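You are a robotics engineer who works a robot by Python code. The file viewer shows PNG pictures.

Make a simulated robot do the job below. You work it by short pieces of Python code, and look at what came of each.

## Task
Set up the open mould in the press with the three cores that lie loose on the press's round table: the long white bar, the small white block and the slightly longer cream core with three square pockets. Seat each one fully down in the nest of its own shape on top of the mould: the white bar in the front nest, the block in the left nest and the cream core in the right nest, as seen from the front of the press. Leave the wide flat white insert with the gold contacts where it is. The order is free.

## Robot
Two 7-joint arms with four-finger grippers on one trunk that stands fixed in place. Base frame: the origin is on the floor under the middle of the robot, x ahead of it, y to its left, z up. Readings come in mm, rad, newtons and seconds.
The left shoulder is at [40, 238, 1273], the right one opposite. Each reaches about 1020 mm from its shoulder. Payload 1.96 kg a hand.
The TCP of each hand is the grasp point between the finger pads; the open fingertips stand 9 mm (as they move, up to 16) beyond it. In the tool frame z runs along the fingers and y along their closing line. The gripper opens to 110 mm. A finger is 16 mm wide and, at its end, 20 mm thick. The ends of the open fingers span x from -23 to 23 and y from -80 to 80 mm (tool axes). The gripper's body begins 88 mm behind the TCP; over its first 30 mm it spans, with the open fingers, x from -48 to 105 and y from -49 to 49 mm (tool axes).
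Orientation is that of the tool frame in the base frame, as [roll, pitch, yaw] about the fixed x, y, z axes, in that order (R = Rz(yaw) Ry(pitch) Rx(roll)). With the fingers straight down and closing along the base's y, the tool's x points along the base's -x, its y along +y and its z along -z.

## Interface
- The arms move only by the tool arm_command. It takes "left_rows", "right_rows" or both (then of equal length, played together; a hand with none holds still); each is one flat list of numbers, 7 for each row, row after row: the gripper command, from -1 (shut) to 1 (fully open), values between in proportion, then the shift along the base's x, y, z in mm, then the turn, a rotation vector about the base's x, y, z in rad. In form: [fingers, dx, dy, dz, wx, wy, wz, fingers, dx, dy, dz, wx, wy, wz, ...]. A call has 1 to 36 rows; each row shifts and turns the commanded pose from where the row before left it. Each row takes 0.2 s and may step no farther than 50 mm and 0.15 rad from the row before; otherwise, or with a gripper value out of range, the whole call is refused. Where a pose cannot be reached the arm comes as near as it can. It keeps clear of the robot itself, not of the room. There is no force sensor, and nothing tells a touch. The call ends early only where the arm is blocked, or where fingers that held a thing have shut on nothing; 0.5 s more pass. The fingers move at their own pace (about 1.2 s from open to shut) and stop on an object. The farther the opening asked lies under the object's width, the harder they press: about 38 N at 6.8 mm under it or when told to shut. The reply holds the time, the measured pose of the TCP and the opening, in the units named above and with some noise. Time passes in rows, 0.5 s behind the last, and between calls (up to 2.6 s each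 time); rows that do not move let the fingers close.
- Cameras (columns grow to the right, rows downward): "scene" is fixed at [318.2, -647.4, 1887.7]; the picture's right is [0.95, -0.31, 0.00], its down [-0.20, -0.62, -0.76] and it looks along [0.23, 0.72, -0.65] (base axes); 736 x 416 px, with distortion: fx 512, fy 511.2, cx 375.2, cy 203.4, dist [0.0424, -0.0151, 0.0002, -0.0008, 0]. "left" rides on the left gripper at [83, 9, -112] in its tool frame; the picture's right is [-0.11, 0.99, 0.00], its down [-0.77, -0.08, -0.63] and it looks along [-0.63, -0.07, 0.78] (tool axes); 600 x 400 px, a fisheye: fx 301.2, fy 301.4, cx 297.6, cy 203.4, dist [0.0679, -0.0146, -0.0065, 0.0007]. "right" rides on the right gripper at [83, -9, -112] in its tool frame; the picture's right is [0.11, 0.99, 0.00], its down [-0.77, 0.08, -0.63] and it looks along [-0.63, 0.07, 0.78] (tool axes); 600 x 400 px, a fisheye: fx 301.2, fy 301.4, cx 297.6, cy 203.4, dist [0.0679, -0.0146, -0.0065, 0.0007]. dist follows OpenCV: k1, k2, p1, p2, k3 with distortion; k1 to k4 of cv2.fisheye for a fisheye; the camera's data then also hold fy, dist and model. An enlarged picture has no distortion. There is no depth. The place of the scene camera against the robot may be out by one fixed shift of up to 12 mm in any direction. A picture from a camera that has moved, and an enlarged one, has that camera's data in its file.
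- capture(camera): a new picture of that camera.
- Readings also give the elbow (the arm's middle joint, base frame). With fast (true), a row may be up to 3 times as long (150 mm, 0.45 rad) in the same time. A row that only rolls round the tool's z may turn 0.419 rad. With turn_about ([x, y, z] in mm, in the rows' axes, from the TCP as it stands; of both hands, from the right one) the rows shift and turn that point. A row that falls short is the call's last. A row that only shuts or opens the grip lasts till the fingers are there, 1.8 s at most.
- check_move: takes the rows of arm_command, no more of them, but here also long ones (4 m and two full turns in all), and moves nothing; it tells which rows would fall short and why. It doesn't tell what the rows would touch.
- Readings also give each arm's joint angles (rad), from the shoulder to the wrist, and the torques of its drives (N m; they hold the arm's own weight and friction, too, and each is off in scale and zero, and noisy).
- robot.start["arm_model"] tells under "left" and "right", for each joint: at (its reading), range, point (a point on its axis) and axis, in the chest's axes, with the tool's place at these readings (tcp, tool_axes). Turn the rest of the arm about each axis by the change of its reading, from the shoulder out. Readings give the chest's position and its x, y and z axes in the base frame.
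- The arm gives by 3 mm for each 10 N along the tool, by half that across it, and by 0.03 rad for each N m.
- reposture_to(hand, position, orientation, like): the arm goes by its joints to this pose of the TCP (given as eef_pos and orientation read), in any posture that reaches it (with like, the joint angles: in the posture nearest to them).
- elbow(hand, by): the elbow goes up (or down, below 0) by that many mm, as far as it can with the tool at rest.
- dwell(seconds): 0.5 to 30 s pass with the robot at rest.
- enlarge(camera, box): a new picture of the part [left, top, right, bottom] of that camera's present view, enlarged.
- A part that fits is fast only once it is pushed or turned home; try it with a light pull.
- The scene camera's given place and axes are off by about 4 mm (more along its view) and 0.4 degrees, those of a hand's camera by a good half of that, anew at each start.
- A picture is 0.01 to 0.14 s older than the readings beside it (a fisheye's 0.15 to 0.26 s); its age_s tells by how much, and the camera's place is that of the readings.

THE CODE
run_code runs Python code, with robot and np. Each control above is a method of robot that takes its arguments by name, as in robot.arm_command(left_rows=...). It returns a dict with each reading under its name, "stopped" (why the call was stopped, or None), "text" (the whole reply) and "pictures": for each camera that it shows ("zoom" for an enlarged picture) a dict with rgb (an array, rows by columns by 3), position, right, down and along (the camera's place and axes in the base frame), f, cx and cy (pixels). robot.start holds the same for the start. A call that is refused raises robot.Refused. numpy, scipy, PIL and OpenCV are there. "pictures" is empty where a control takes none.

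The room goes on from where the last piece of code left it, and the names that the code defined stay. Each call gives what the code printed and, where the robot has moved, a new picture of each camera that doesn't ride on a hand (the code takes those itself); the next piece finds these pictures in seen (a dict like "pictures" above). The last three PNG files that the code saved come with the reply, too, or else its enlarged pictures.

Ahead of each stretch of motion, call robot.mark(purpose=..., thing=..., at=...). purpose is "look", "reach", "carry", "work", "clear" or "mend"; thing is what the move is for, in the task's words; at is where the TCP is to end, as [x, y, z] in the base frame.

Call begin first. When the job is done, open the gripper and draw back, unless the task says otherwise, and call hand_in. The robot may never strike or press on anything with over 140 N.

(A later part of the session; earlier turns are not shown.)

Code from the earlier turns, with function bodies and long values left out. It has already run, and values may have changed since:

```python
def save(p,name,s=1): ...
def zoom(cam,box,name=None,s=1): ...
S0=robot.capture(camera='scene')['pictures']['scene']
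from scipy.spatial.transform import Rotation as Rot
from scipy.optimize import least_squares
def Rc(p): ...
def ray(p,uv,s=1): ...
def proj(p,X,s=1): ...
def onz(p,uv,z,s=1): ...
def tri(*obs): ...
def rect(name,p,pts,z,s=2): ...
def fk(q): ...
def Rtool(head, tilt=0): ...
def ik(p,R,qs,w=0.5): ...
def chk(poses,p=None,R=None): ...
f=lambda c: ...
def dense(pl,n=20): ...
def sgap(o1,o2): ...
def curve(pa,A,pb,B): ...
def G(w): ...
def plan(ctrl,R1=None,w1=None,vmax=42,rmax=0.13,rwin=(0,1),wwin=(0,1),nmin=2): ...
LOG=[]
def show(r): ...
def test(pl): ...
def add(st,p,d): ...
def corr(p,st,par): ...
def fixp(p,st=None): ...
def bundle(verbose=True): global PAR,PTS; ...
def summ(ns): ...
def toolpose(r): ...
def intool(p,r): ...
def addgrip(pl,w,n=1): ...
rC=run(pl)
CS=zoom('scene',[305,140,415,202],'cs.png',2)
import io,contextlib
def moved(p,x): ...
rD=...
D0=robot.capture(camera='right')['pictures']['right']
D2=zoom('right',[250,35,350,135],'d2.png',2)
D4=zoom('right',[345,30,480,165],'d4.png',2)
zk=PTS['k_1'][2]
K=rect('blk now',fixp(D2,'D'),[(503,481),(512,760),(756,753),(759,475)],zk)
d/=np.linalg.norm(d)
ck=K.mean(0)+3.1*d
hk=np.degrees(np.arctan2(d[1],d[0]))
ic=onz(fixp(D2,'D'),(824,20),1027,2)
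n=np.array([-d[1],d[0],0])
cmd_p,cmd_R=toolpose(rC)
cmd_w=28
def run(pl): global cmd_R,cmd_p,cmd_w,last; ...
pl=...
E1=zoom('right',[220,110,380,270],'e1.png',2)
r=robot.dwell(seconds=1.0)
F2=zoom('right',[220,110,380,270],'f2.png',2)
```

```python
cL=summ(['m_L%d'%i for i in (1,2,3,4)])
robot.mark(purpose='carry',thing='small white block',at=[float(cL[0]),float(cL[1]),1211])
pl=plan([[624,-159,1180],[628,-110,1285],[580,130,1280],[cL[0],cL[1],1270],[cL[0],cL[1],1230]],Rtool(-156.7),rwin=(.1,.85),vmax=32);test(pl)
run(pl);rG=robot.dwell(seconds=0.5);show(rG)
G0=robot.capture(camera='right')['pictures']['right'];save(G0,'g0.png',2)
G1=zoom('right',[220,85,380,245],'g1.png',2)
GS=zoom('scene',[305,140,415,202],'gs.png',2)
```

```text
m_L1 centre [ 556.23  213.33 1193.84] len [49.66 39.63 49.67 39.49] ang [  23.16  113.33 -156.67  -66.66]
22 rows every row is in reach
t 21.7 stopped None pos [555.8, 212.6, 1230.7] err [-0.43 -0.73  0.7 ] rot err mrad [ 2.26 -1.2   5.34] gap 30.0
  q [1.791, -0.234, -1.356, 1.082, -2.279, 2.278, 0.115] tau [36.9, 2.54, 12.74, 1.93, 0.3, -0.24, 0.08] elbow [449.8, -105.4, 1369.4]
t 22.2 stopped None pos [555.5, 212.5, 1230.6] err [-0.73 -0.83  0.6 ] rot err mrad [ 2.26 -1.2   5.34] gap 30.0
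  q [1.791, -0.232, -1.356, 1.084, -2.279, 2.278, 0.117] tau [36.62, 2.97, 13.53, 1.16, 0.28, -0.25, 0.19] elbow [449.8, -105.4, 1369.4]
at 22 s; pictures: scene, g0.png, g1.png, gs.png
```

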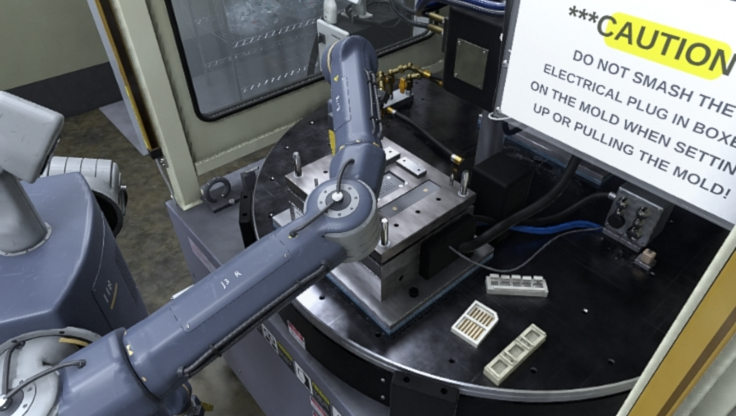

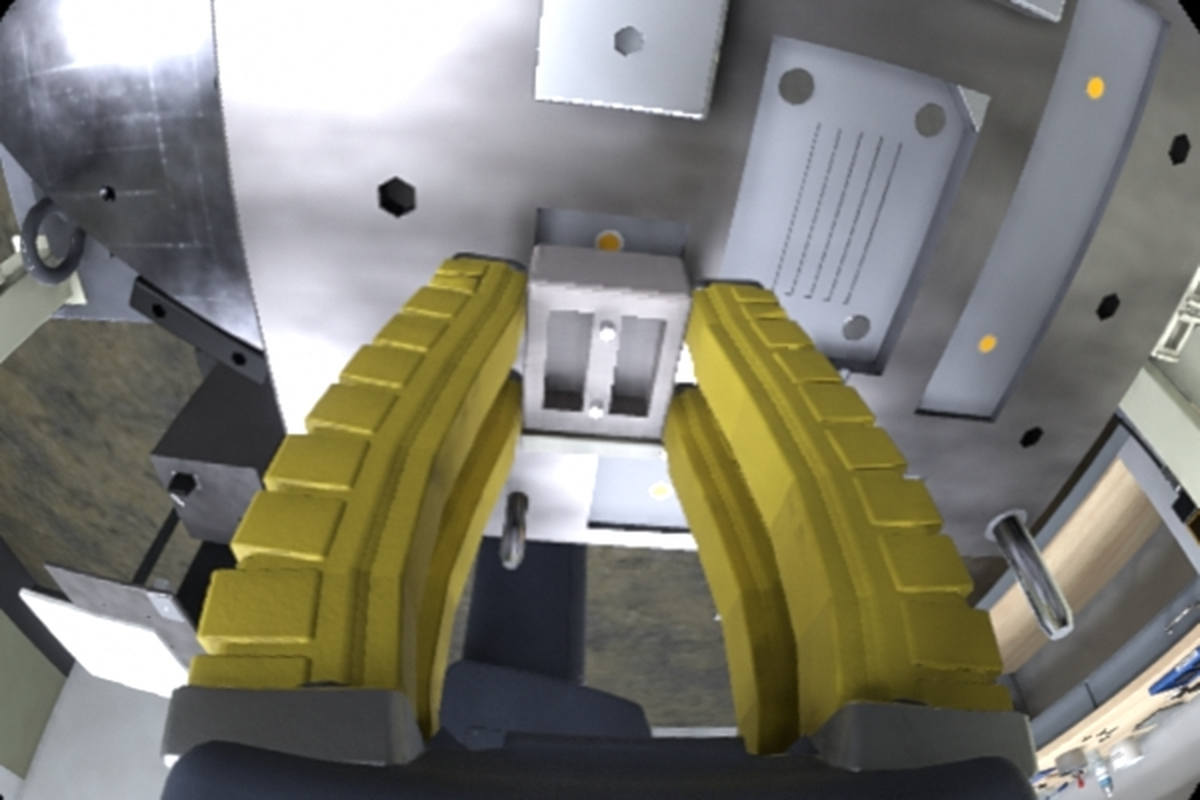

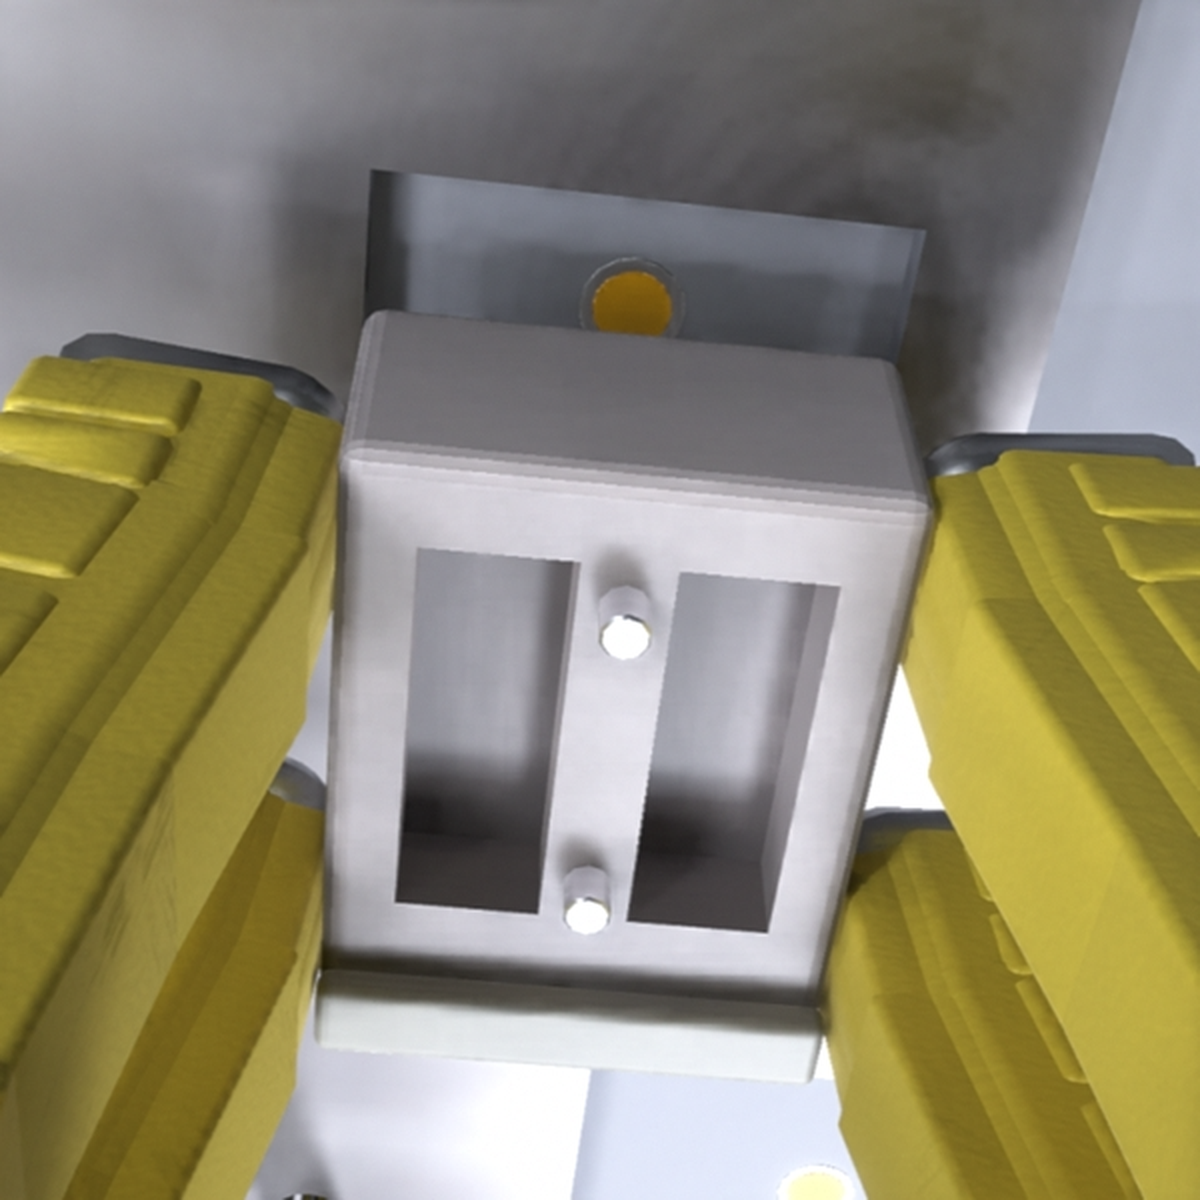

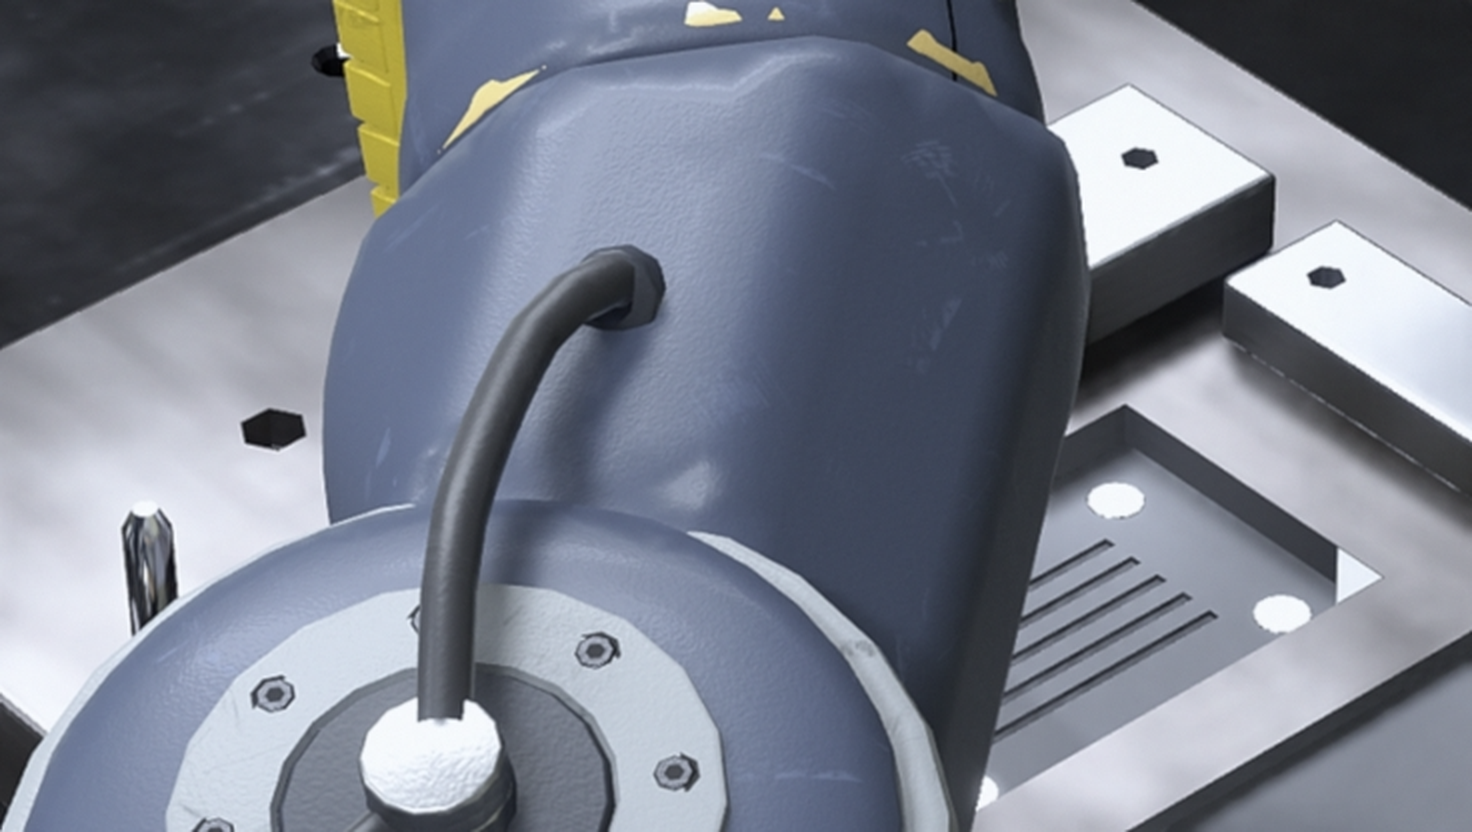

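```python
G2=zoom('right',[440,120,570,250],'g2.png',2)
G3=zoom('right',[235,200,355,320],'g3.png',2)
G4=zoom('right',[170,0,420,150],'g4.png',2)
G5=zoom('right',[480,0,600,110])
print(F2['f'],G1['f'])
```

```text
1078.7 1060.8
at 22 s; pictures: g2.png, g3.png, g4.png
```

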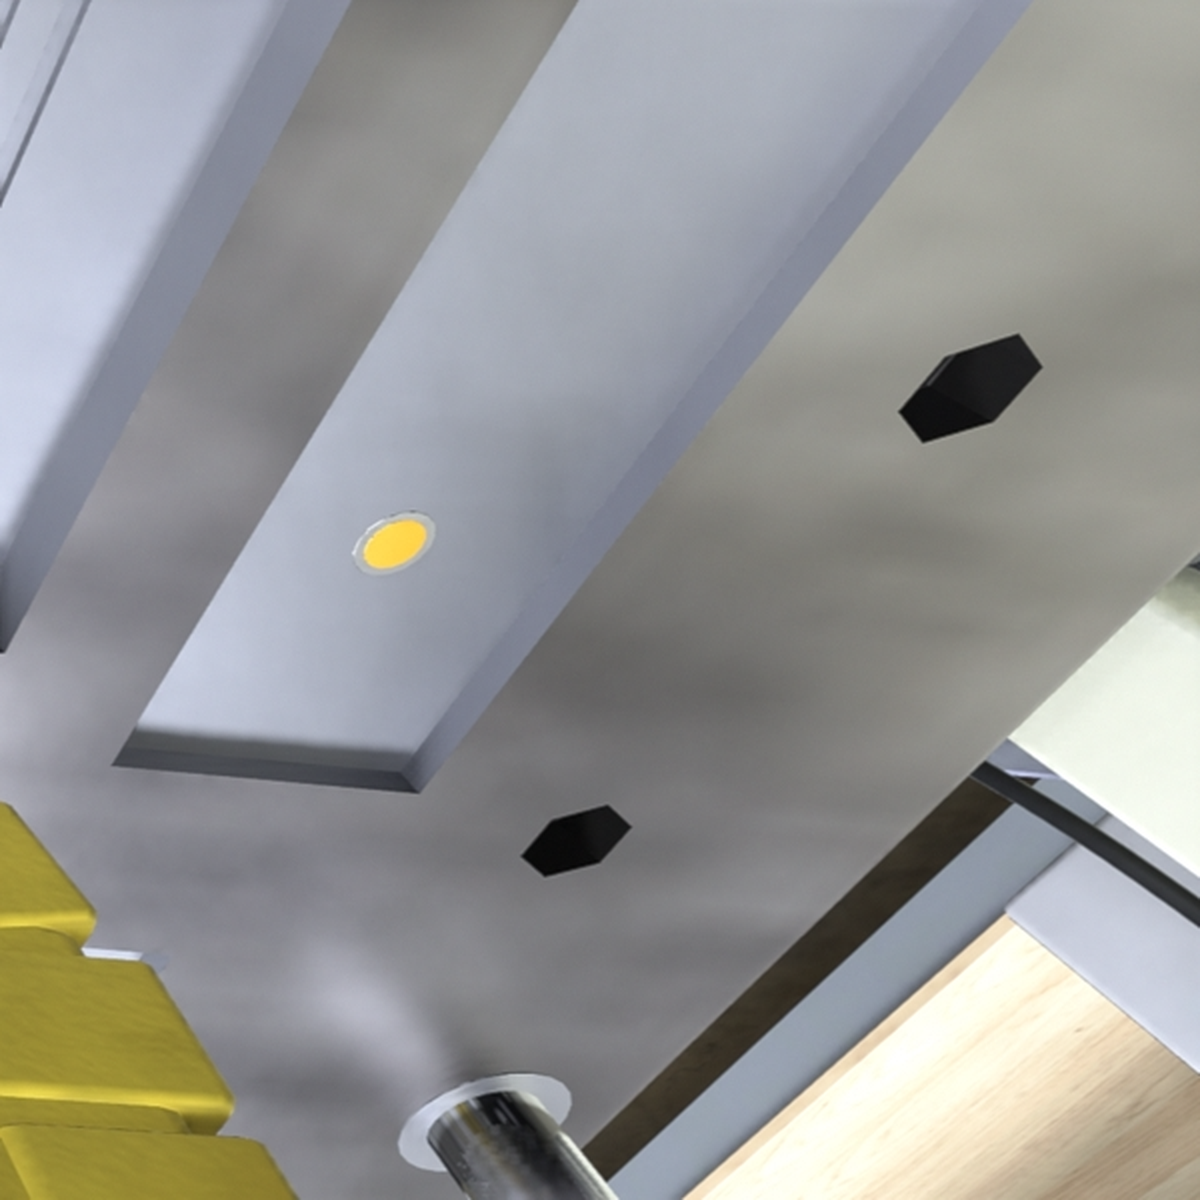

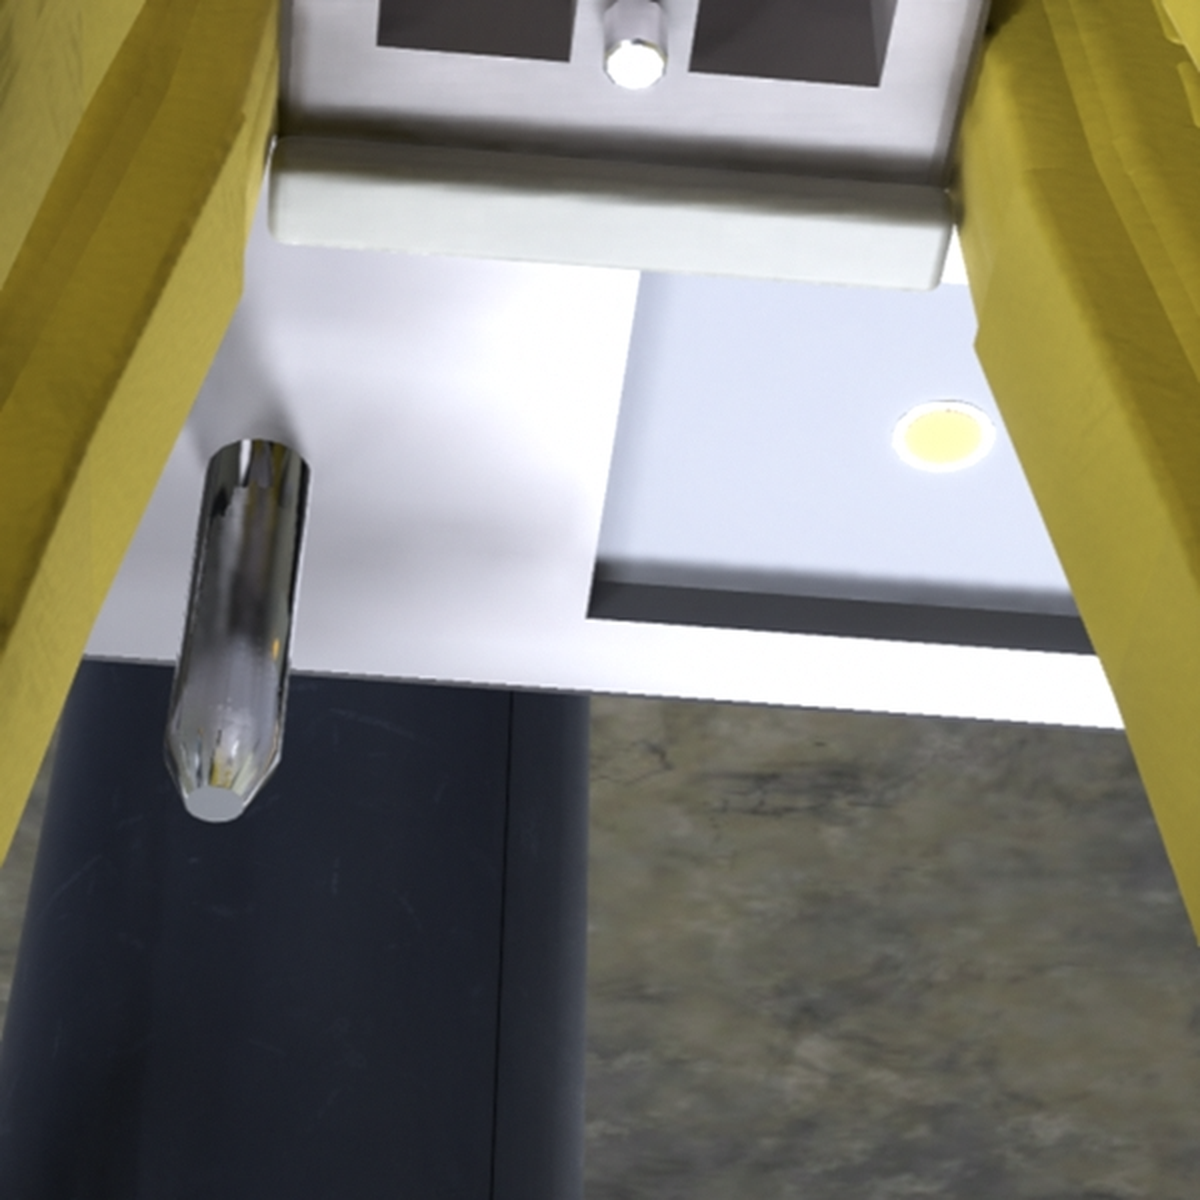

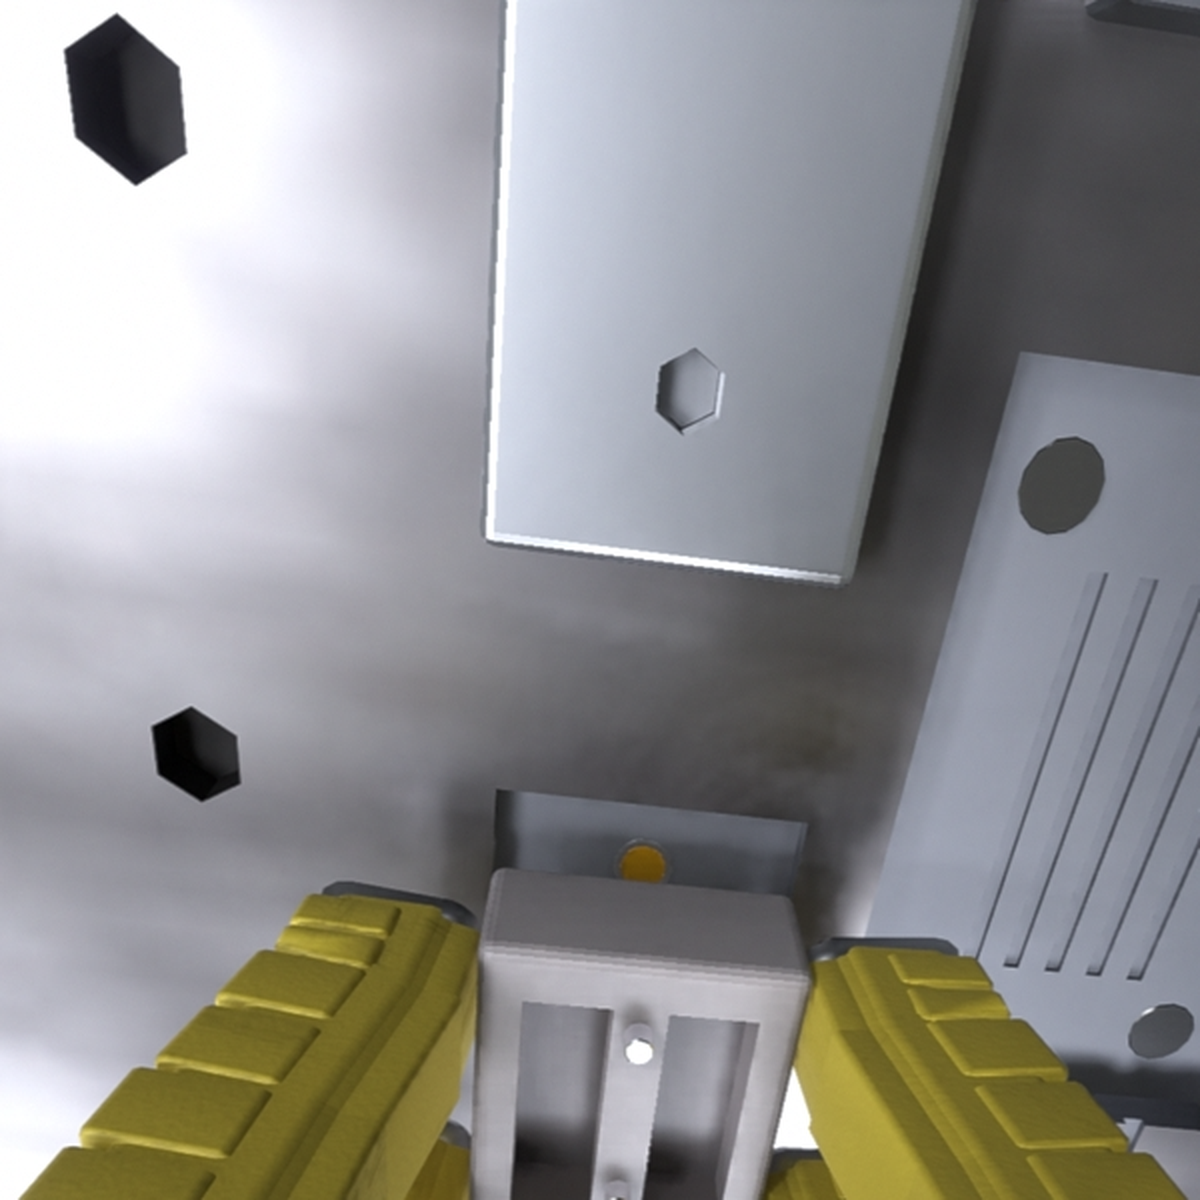

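```python
add('G',G1,dict(m_L3=(371,169),m_L2=(926,230),d_L2=(632,304)))
add('G',G2,dict(m_R4=(112,766),m_R1=(419,793),d_R1=(394,543),h_2=(970,389),h_1=(576,841)))
add('G',G3,dict(m_F4=(587,617),d_F2=(944,436),q_1=(214,804)))
add('G',G4,dict(h_5=(197,754),h_6=(126,101),m_C3=(1022,352)))
add('S',CS,dict(h_5=(556,288),h_6=(823,154),m_C3=(1125,404),q_1=(145,509),h_4=(273,429)))
bundle()
for ns in [['m_%s%d'%(a,i) for i in (1,2,3,4)] for a in 'LRF']: summ(ns)
summ(['k_1','k_2','k_3','k_4'])
def pnp(obs,c0,h0,tiltsig=None):
    # model axes: x along heading h, y to its left, z up; origin at bottom centre
    def RR(x): return (Rot.from_euler('z',h0+x[5],degrees=True)*Rot.from_rotvec([x[3],x[4],0],degrees=True)).as_matrix()
    def f(x):
        r=np.concatenate([(proj(p,np.array(M)@RR(x).T+x[:3],2)-np.array(uv)).ravel() for p,M,uv in obs])
        return r if tiltsig is None else np.r_[r,x[3:5]/tiltsig]
    s=least_squares(f,np.r_[c0,0,0,0]);print('centre',s.x[:3],'tilt',s.x[3:5],'head',round(h0+s.x[5],2),'maxres',np.abs(s.fun).max().round(2));return s.x[:3],RR(s.x),h0+s.x[5]
MK=[(-17,-13,20),(11,-13,20),(11,13,20),(-17,13,20),(-17,-3,20),(-17,3,20),(11,-3,20),(11,3,20),(-14,0,23.5),(8,0,23.5)]
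uvK=[(416,548),(396,902),(768,933),(841,587),(580,562),(680,572),(539,913),(627,921),(625,638),(587,916)]
for ts in (None,0.05):
    c,R,h=pnp([(fixp(G1,'G'),MK[:8],uvK[:8])],[556,213,1209],-156.7,ts)
    print(proj(fixp(G1,'G'),np.array([(-23,-18,0),(-23,18,0),(-23,-18,20),(-23,18,20),(23,-18,23),(23,18,23),MK[8],MK[9]])@R.T+c,2))
pnp([(fixp(E1),MK[:4],[(417,355),(392,716),(772,747),(846,394)])],[623,-159,1025],-105,.05);
```

```text
rms 0.5485358172020177 [('c_5', 'S', array([-1.5,  1.5])), ('c_8', 'H', array([-2. , -0.2])), ('c_9', 'H', array([1.8, 0.1])), ('g_2', 'H', array([ 1.1, -1.3]))]
S [ 5.89  4.6  -7.24 -4.76  1.79 -5.78]
M [-0.77  1.84  1.57  0.42 -2.01  2.12]
A [ 0.3   0.   -0.29  0.8  -0.75 -0.62]
B [ 0.22  0.1   0.33 -0.15 -1.31  0.61]
D [-0.39  0.   -0.04 -0.04  2.1  -0.65]
G [-0.13  0.01 -0.25  0.13 -0.28  0.76]
H [-0.03 -0.14  0.27 -0.22 -0.01 -1.16]
bp_1 [ 800.33  -46.43 1044.52] sd [0.72 0.62 2.2 ]
c_1 [ 693.3  -236.55 1043.23] sd [0.58 0.54 2.16]
d_F1 [ 527.19   81.75 1190.36] sd [0.45 0.53 2.11]
g_1 [ 727.64  -81.43 1031.55] sd [0.62 0.5  2.2 ]
h_1 [ 592.67   40.06 1194.3 ] sd [0.42 0.51 2.11]
i_1 [ 663.79 -114.45 1035.96] sd [0.53 0.48 2.21]
k_1 [ 615.85 -159.34 1045.35] sd [0.47 0.49 2.14]
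kp_1 [ 628.72 -162.56 1048.81] sd [0.47 0.48 2.14]
m_C3 [ 639.03  213.12 1194.36] sd [0.53 0.55 2.11]
p_1 [ 554.23    1.25 1251.63] sd [0.52 0.54 2.15]
q_1 [ 471.11  198.25 1224.26] sd [0.55 0.59 2.1 ]
t_1 [ 765.03 -239.39 1024.5 ] sd [0.68 0.58 2.2 ]
m_L1 centre [ 557.33  212.19 1194.36] len [49.51 39.74 49.56 39.44] ang [  22.81  113.1  -156.84  -66.82]
m_R1 centre [ 649.55  109.59 1194.36] len [149.09  37.52 149.13  37.43] ang [  22.96  112.95 -157.01  -66.98]
m_F1 centre [ 512.19  117.27 1194.36] len [ 39.57 128.35  39.66 128.13] ang [  22.86  112.98 -156.82  -66.98]
k_1 centre [ 628.56 -173.48 1045.35] len [27.83 25.74 27.81 25.85] ang [-90.75  -0.95  89.02 179.  ]
centre [ 555.72  212.15 1209.52] tilt [0.26 0.66] head -156.41 maxres 1.17
[[ 365.8   306.18]
 [ 905.01  359.71]
 [ 336.35  450.39]
 [ 941.92  508.07]
 [ 314.02 1051.69]
 [ 813.84 1091.02]
 [ 624.72  640.19]
 [ 587.2   916.88]]
centre [ 555.19  211.97 1209.05] tilt [0.01 0.03] head -156.48 maxres 1.68
[[ 365.98  309.84]
 [ 901.62  362.58]
 [ 338.36  450.29]
 [ 940.06  507.  ]
 [ 314.45 1053.35]
 [ 813.06 1091.47]
 [ 625.2   639.01]
 [ 587.4   916.78]]
centre [ 623.46 -161.11 1023.81] tilt [-0.01 -0.01] head -105.11 maxres 0.83
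at 22 s; pictures: none, as the robot has not moved
```

```python
t=cmd_p+[1.6,0,0]
robot.mark(purpose='carry',thing='small white block',at=[float(t[0]),float(t[1]),1209])
run(plan([[t[0],t[1],1223],[t[0],t[1],1218],[t[0],t[1],1209]],Rtool(-157.2),vmax=6));rI=robot.dwell(seconds=0.5);show(rI)
I1=zoom('right',[220,85,380,245],'i1.png',2)
I2=zoom('right',[170,0,420,150],'i2.png',2)
```

```text
t 23.5 stopped None pos [557.3, 211.6, 1210.1] err [-0.53 -1.73  1.1 ] rot err mrad [ 2.24 -1.22  2.07] gap 30.2
  q [1.758, -0.225, -1.363, 1.107, -2.29, 2.255, 0.148] tau [35.35, 0.59, 11.87, 1.3, 0.63, -0.24, 0.01] elbow [454.3, -107.6, 1358.0]
t 24.0 stopped None pos [557.1, 211.9, 1210.1] err [-0.73 -1.43  1.1 ] rot err mrad [ 2.24 -1.22  2.07] gap 30.2
  q [1.758, -0.225, -1.365, 1.107, -2.29, 2.255, 0.148] tau [35.0, 1.32, 12.18, 2.74, 0.45, -0.27, 0.2] elbow [452.8, -106.3, 1358.5]
at 24 s; pictures: scene, i1.png, i2.png
```

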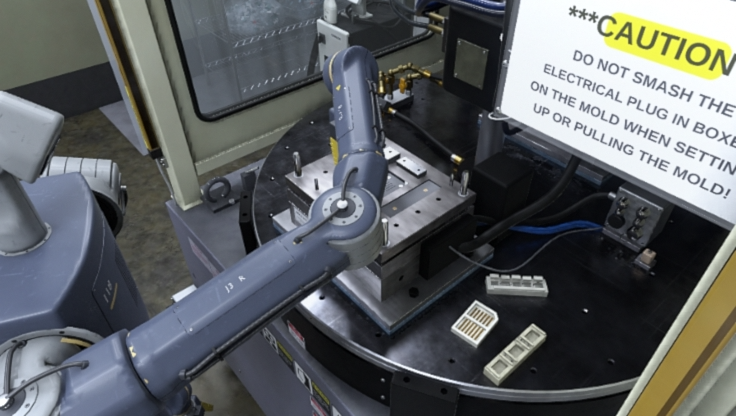

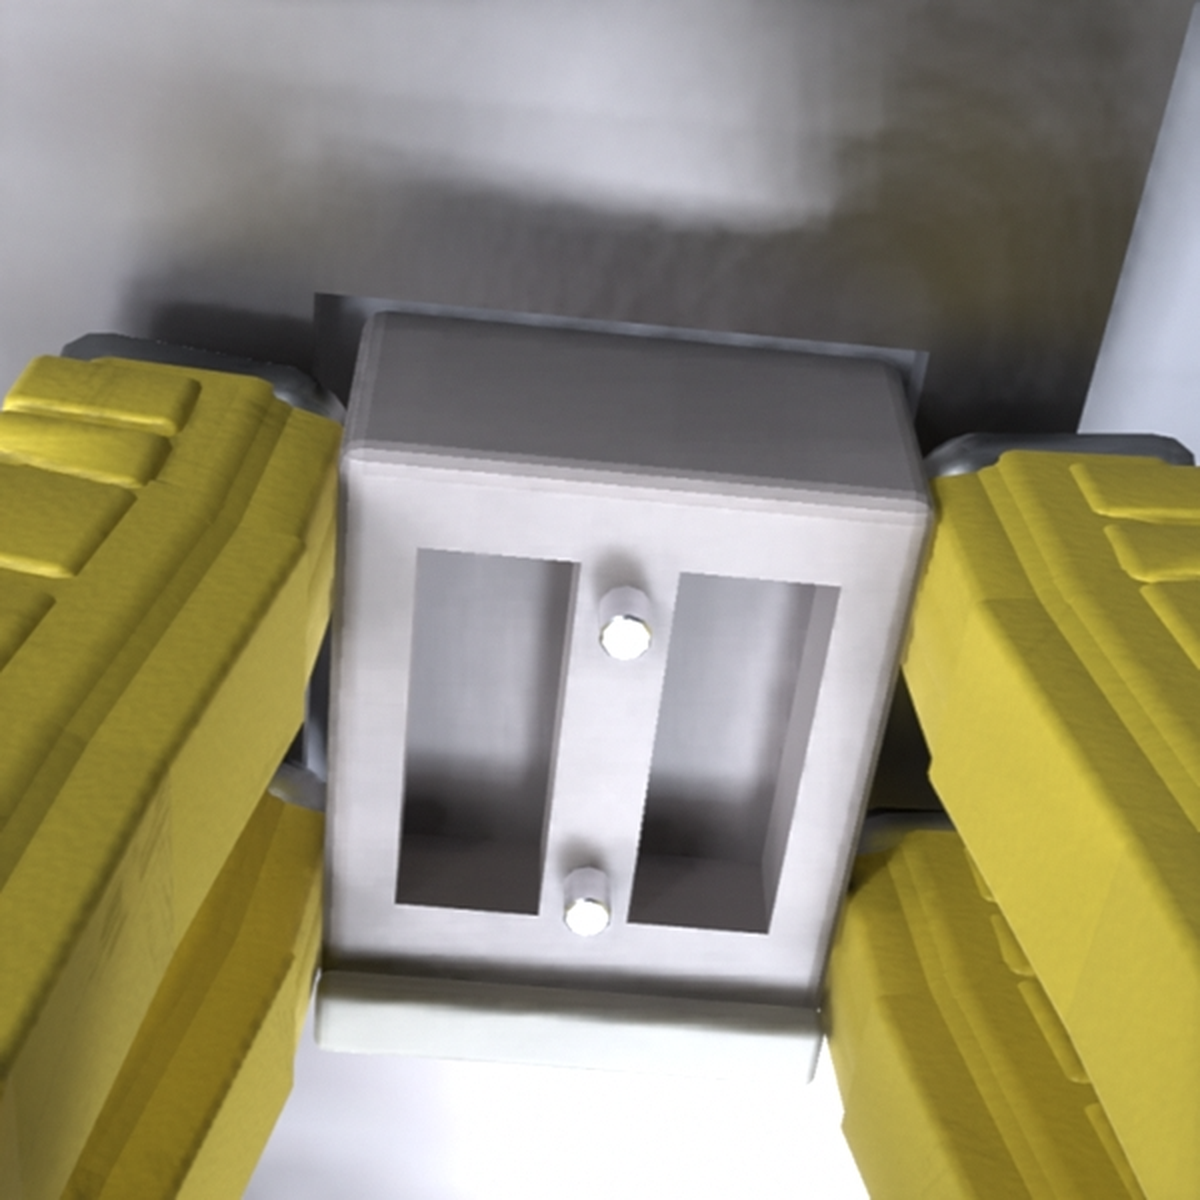

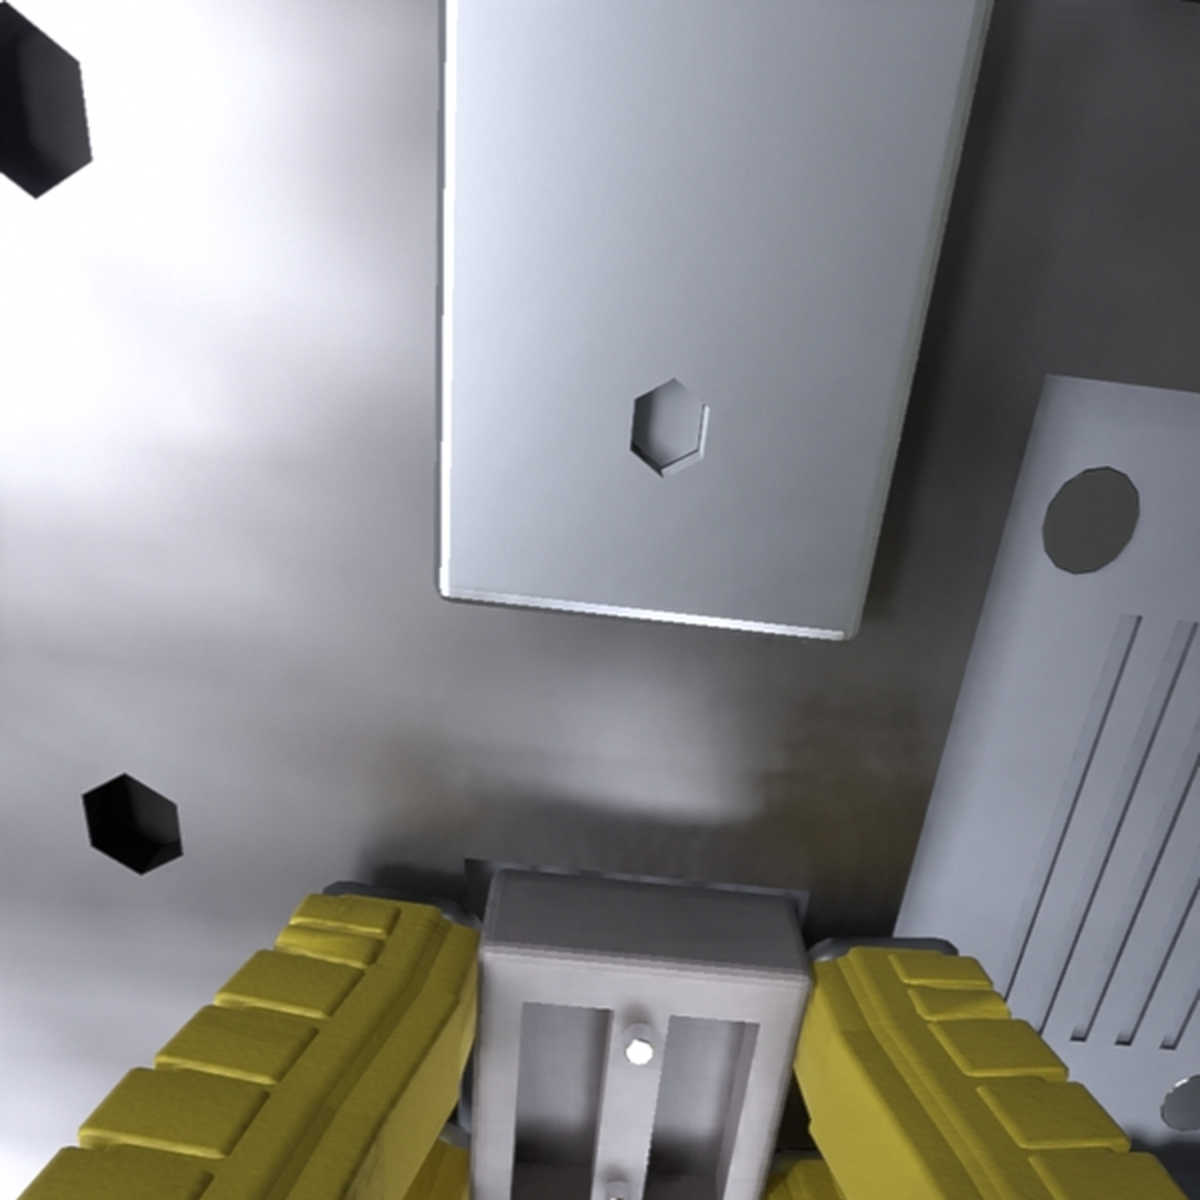

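```python
add('I',I1,dict(m_L3=(315,292),m_L2=(930,352)))
add('I',I2,dict(h_5=(132,824),m_C3=(1047,374)))
with contextlib.redirect_stdout(io.StringIO()): bundle()
print(PAR['I'],PAR['M'],PTS['d_L2']);cL=summ(['m_L%d'%i for i in (1,2,3,4)])
MKs=np.array(MK)*0.9935
uvK=[(416,548),(396,904),(768,934),(841,587),(580,562),(680,572),(539,915),(627,923)]
c,R,h=pnp([(fixp(I1,'I'),MKs[:8],uvK)],[556,213,1190],-156.7,.1)
U=np.array([np.cos(np.radians(23)),np.sin(np.radians(23)),0]);V=np.array([-U[1],U[0],0])
print((c-cL)@U,(c-cL)@V,(c-cL)[2])
cC=summ(['c_1','c_8','c_7','c_2'])
```

```text
[ 0.44 -0.3   0.35 -0.91 -1.03 -0.73] [-0.68  1.67  1.34  0.42 -1.79  1.66] [ 571.    218.56 1190.11]
m_L1 centre [ 557.09  212.55 1194.1 ] len [49.55 39.76 49.61 39.44] ang [  22.8   113.15 -156.83  -66.76]
centre [ 557.26  211.46 1190.97] tilt [0.03 0.02] head -156.87 maxres 1.12
-0.2695009813266655 -1.0649441106888426 -3.1284309198092615
c_1 centre [ 747.23 -202.68 1043.11] len [125.31  19.67 125.36  19.71] ang [  23.12  113.14 -156.9   -66.73]
at 24 s; pictures: none, as the robot has not moved
```

```python
SS=fixp(S0,'S');oS=SS['position']
def plane(a,b,inside):
    n=np.cross(ray(SS,a,2)[1],ray(SS,b,2)[1]);n/=np.linalg.norm(n);return n if n@ray(SS,inside,2)[1]<0 else -n
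nLow=plane((980,240),(1450,460),(1200,150));nLeft=plane((980,240),(1015,0),(1200,150))
PINS=[(554,1),(755,88),(445,259),(645,345)]
def clear(pl):
    out=[]
    for p,R in zip(pl['P'],pl['Rs']):
        sp=[(p+R@np.array(c),r) for c,r in [((0,0,-228),62),((0,0,-150),55),((95,-9,-127),38)]]
        s=min(max((c-oS)@nLow,(c-oS)@nLeft)-r for c,r in sp)
        out.append([*p,s,min(np.hypot(p[0]-a,p[1]-b) for a,b in PINS)])
    print(np.array(out).round(0))
pl=plan([[cmd_p[0],cmd_p[1],1275],[585,120,1282],[625,-90,1280],[720,-202,1170],[747.3,-202,1125],[747.3,-202,1090]],Rtool(-157),54,vmax=42);test(pl);clear(pl)
```

```text
18 rows every row is in reach
[[ 558.  213. 1216.  181.  122.]
 [ 559.  211. 1236.  179.  123.]
 [ 563.  196. 1266.  167.  134.]
 [ 573.  160. 1279.  138.  160.]
 [ 583.  120. 1281.  109.  123.]
 [ 592.   80. 1281.   80.   88.]
 [ 600.   40. 1281.   52.   61.]
 [ 608.    0. 1281.   24.   54.]
 [ 618.  -39. 1276.   -1.   76.]
 [ 631.  -77. 1267.  -15.  110.]
 [ 648. -111. 1252.  -31.  146.]
 [ 668. -140. 1231.  -17.  181.]
 [ 689. -165. 1206.   -1.  214.]
 [ 711. -187. 1179.   15.  245.]
 [ 733. -202. 1149.   32.  271.]
 [ 745. -202. 1117.   51.  279.]
 [ 747. -202. 1097.   67.  280.]
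 [ 747. -202. 1090.   72.  280.]]
at 24 s; pictures: scene
```

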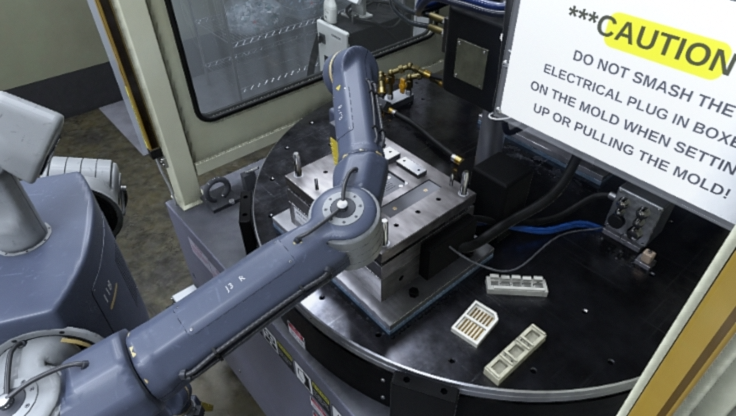

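```python
robot.mark(purpose='work',thing='small white block',at=[557,212,1209])
pl=plan([cmd_p+[0,0.5,-2.5]],vmax=2);r=run(pl)
robot.mark(purpose='clear',thing='small white block',at=[557,212,1209])
pl=dict(rows=np.array([[G(54),0,0,0,0,0,0]]),P=cmd_p[None].copy(),R1=cmd_R,w1=54);r=run(pl)
J1=zoom('right',[220,85,380,245],'j1.png',1)
robot.mark(purpose='reach',thing='cream core with three square pockets',at=[747,-202,1043])
pl=plan([[cmd_p[0],cmd_p[1],1285],[585,120,1285],[618,-90,1285],[690,-200,1160],[747.6,-202,1120],[747.6,-202,1085]],Rtool(-157),54,vmax=42);clear(pl)
run(pl);rK=robot.dwell(seconds=0.5);show(rK)
K1=zoom('right',[190,30,420,260],'k1.png',2)
KS=zoom('scene',[320,155,390,195],'ks.png',2)
```

```text
t 24.5 stopped None pos [557.0, 212.7, 1210.5] err [-0.83 -1.13  4.  ] rot err mrad [ 2.24 -1.22  2.07] gap 30.7
  q [1.758, -0.227, -1.365, 1.105, -2.29, 2.253, 0.148] tau [31.78, 1.28, 10.86, 1.93, 0.12, -0.63, 0.08] elbow [454.4, -106.9, 1357.1]
t 26.1 stopped None pos [558.1, 213.1, 1207.7] err [ 0.27 -0.73  1.2 ] rot err mrad [6.08 2.56 1.06] gap 54.1
  q [1.751, -0.227, -1.363, 1.107, -2.29, 2.248, 0.154] tau [36.81, 1.67, 12.24, 1.34, 0.14, -0.32, 0.16] elbow [454.0, -106.7, 1358.5]
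[[ 558.  214. 1213.  181.  122.]
 [ 558.  212. 1233.  180.  123.]
 [ 561.  203. 1264.  172.  129.]
 [ 570.  173. 1285.  148.  152.]
 [ 580.  134. 1285.  119.  136.]
 [ 588.   96. 1285.   92.  101.]
 [ 595.   57. 1285.   66.   69.]
 [ 601.   18. 1285.   40.   50.]
 [ 608.  -21. 1283.   14.   58.]
 [ 617.  -58. 1276.    5.   86.]
 [ 628.  -93. 1262.  -21.  120.]
 [ 642. -124. 1242.  -17.  153.]
 [ 657. -150. 1217.    3.  183.]
 [ 675. -173. 1189.   22.  211.]
 [ 695. -192. 1162.   38.  239.]
 [ 723. -201. 1137.   46.  264.]
 [ 743. -202. 1111.   58.  277.]
 [ 747. -202. 1092.   71.  280.]
 [ 748. -202. 1085.   76.  281.]]
t 30.3 stopped None pos [746.8, -203.2, 1084.1] err [-0.8 -1.2 -0.9] rot err mrad [ 4.23  1.79 -2.43] gap 54.1
  q [1.588, 0.419, -1.487, 1.084, -2.278, 2.037, -0.419] tau [41.73, -1.01, 12.73, 2.17, 0.14, -0.33, 0.13] elbow [459.7, -389.2, 1284.0]
t 30.8 stopped None pos [746.9, -203.2, 1083.8] err [-0.7 -1.2 -1.2] rot err mrad [ 5.01 -0.05 -2.42] gap 54.1
  q [1.588, 0.419, -1.487, 1.084, -2.278, 2.037, -0.419] tau [42.43, -0.3, 13.15, 1.66, 0.33, -0.21, 0.16] elbow [458.3, -384.5, 1280.6]
at 31 s; pictures: scene, j1.png, k1.png, ks.png
```

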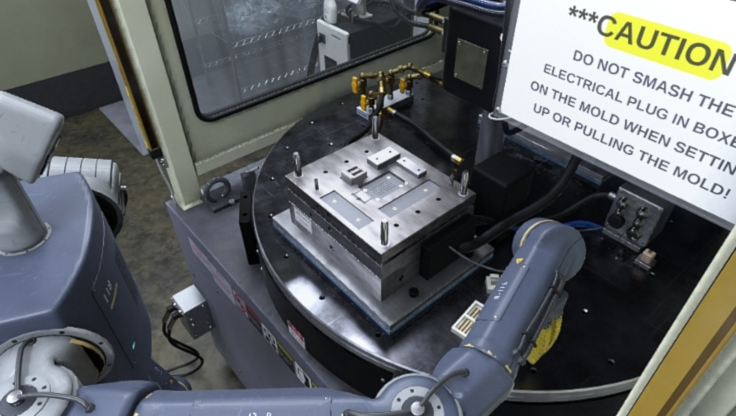

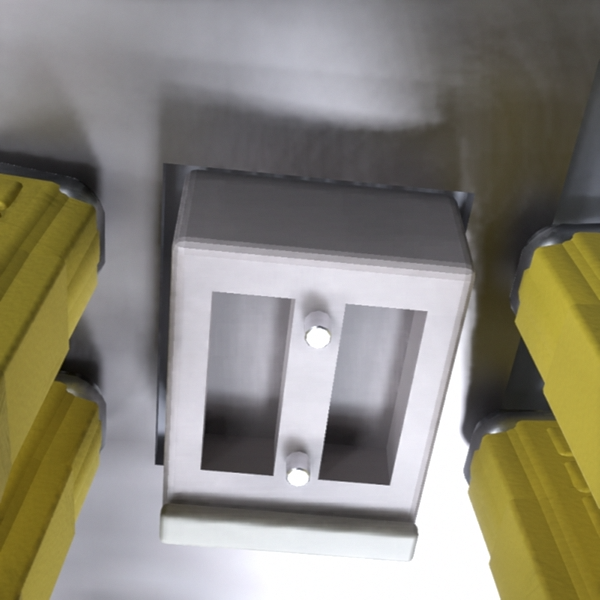

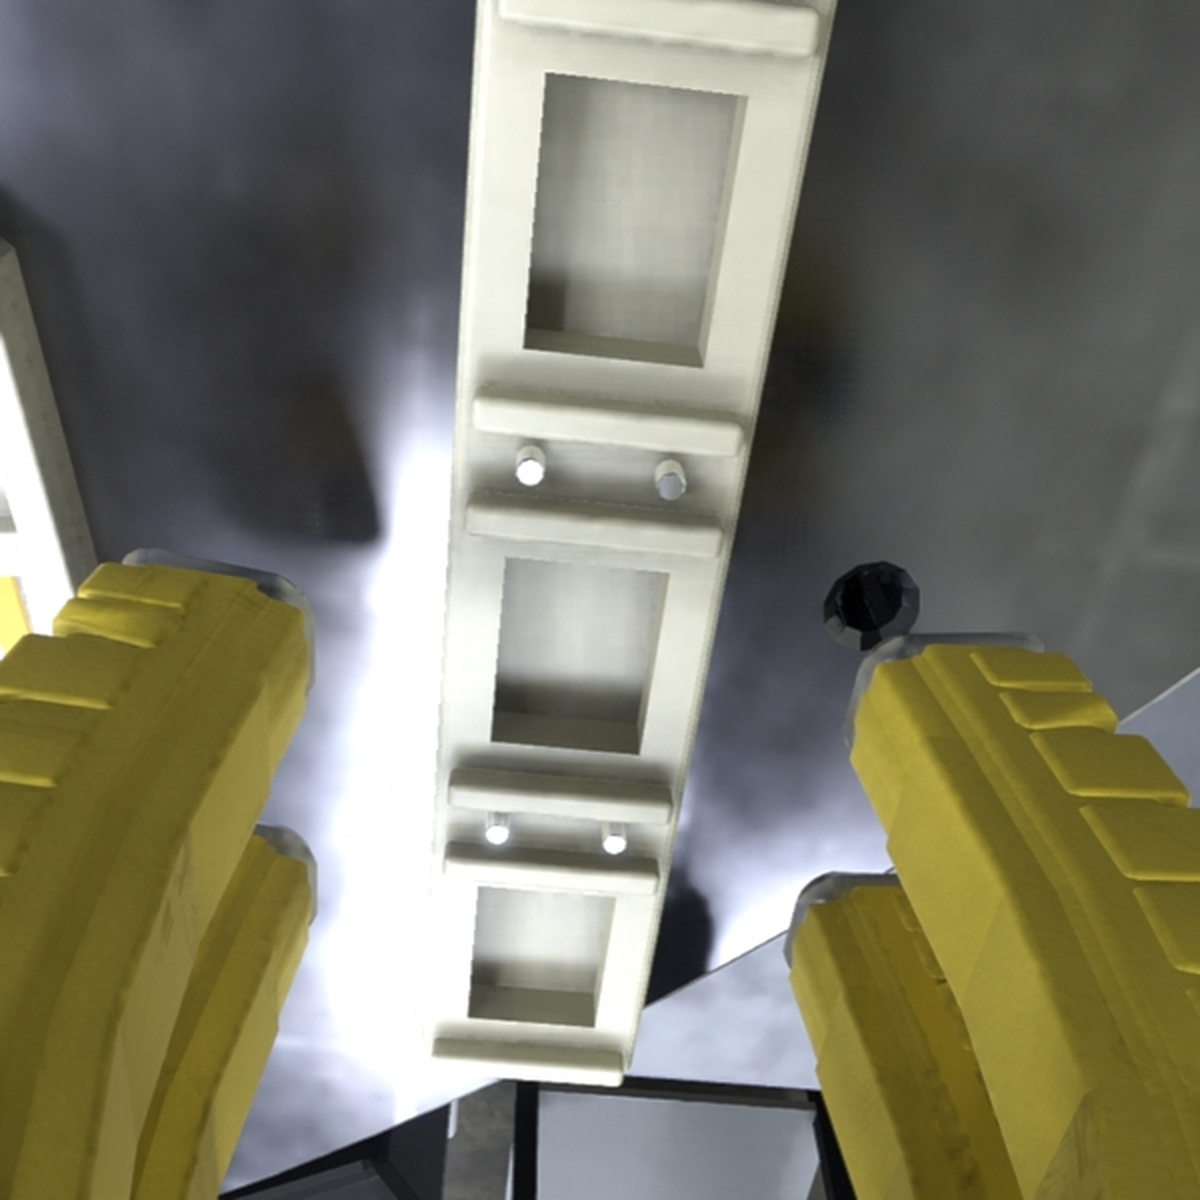

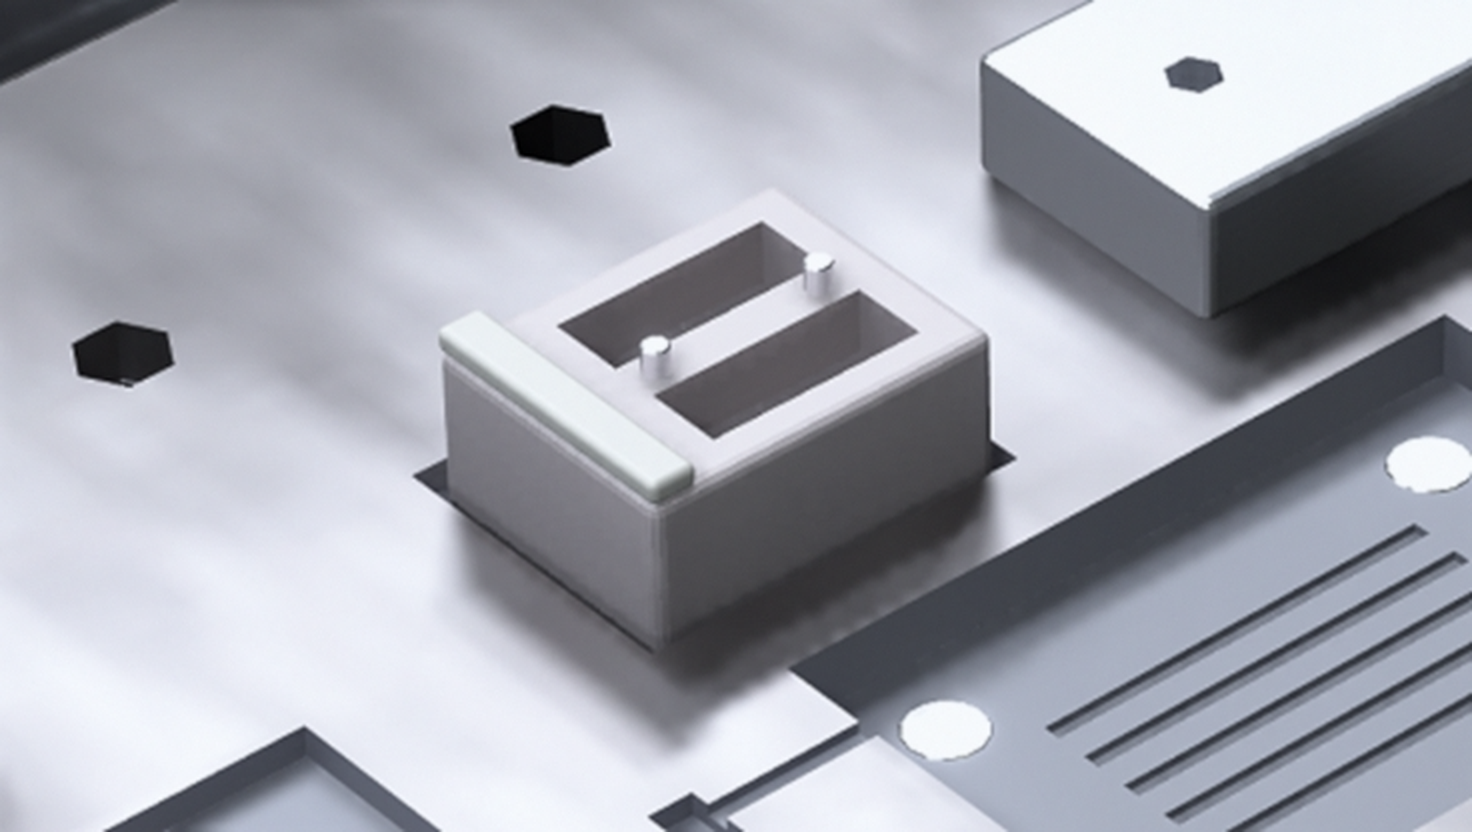

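```python
add('K',K1,dict(c_7=(545,72),c_8=(749,96),c_6=(523,349),c_5=(703,367),c_9=(506,558),c_10=(669,573),c_2=(468,1017),c_1=(594,1027),t_1=(871,606)))
bundle();cC=summ(['c_1','c_8','c_7','c_2']);cL=summ(['m_L%d'%i for i in (1,2,3,4)])
c,R,h=pnp([(fixp(KS,'S'),MKs[:4],[(762,221),(556,326),(713,440),(919,332)]),(fixp(J1,None),MKs[:4],[(424,584),(401,940),(781,971),(856,621)])],[556,213,1190],-156.7)
print('block in nest',(c-cL)@U,(c-cL)@V,(c-cL)[2])
K0=robot.capture(camera='right')['pictures']['right'];save(K0,'k0.png',2)
K2=zoom('right',[0,0,150,130],'k2.png',2)
```

```text
rms 0.5809332695240769 [('c_5', 'S', array([-2. ,  1.6])), ('c_8', 'H', array([-2.5, -0.1])), ('c_6', 'S', array([-1.9,  0.4])), ('d_L2', 'S', array([ 1.7, -0.5]))]
S [ 4.83  4.71 -7.22 -4.51  1.5  -6.46]
M [-0.84  1.43  0.94 -0.12 -2.62  2.72]
A [ 0.24 -0.13 -0.44  0.68 -0.21 -0.75]
B [ 0.07  0.01  0.2  -0.14 -0.75  0.12]
D [-0.48 -0.09 -0.16 -0.08  2.66 -0.88]
G [-0.61  0.23 -0.52  0.45  0.08  0.91]
H [-0.05  0.08  0.29  0.38  0.43 -0.38]
I [ 0.4  -0.37  0.33 -1.05 -0.98 -0.78]
K [ 0.41  0.24  0.34 -0.27  0.47  0.4 ]
bp_1 [ 800.21  -46.06 1044.32] sd [0.63 0.55 2.16]
c_1 [ 692.92 -236.25 1043.13] sd [0.43 0.43 2.12]
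d_F1 [ 526.93   82.32 1190.22] sd [0.39 0.47 2.09]
g_1 [ 727.4   -81.09 1031.41] sd [0.51 0.43 2.15]
h_1 [ 592.45   40.58 1194.14] sd [0.36 0.44 2.09]
i_1 [ 663.5  -114.09 1035.79] sd [0.44 0.41 2.17]
k_1 [ 615.47 -158.99 1045.22] sd [0.36 0.41 2.11]
kp_1 [ 628.35 -162.22 1048.68] sd [0.37 0.4  2.11]
m_C3 [ 638.93  213.88 1194.21] sd [0.45 0.46 2.09]
p_1 [ 553.87    1.61 1251.65] sd [0.47 0.5  2.14]
q_1 [ 470.87  198.94 1224.18] sd [0.49 0.5  2.09]
t_1 [ 764.78 -239.16 1024.21] sd [0.48 0.46 2.14]
c_1 centre [ 746.73 -202.71 1043.13] len [125.31  19.78 125.28  19.66] ang [  22.99  113.13 -156.95  -66.94]
m_L1 centre [ 557.21  212.86 1194.21] len [49.57 39.77 49.62 39.47] ang [  22.74  113.06 -156.91  -66.86]
centre [ 556.98  213.37 1191.11] tilt [-0.32  0.01] head -157.0 maxres 8.69
block in nest -0.009459572046378107 0.5594360270316294 -3.102489697806277
at 31 s; pictures: k0.png, k2.png
```

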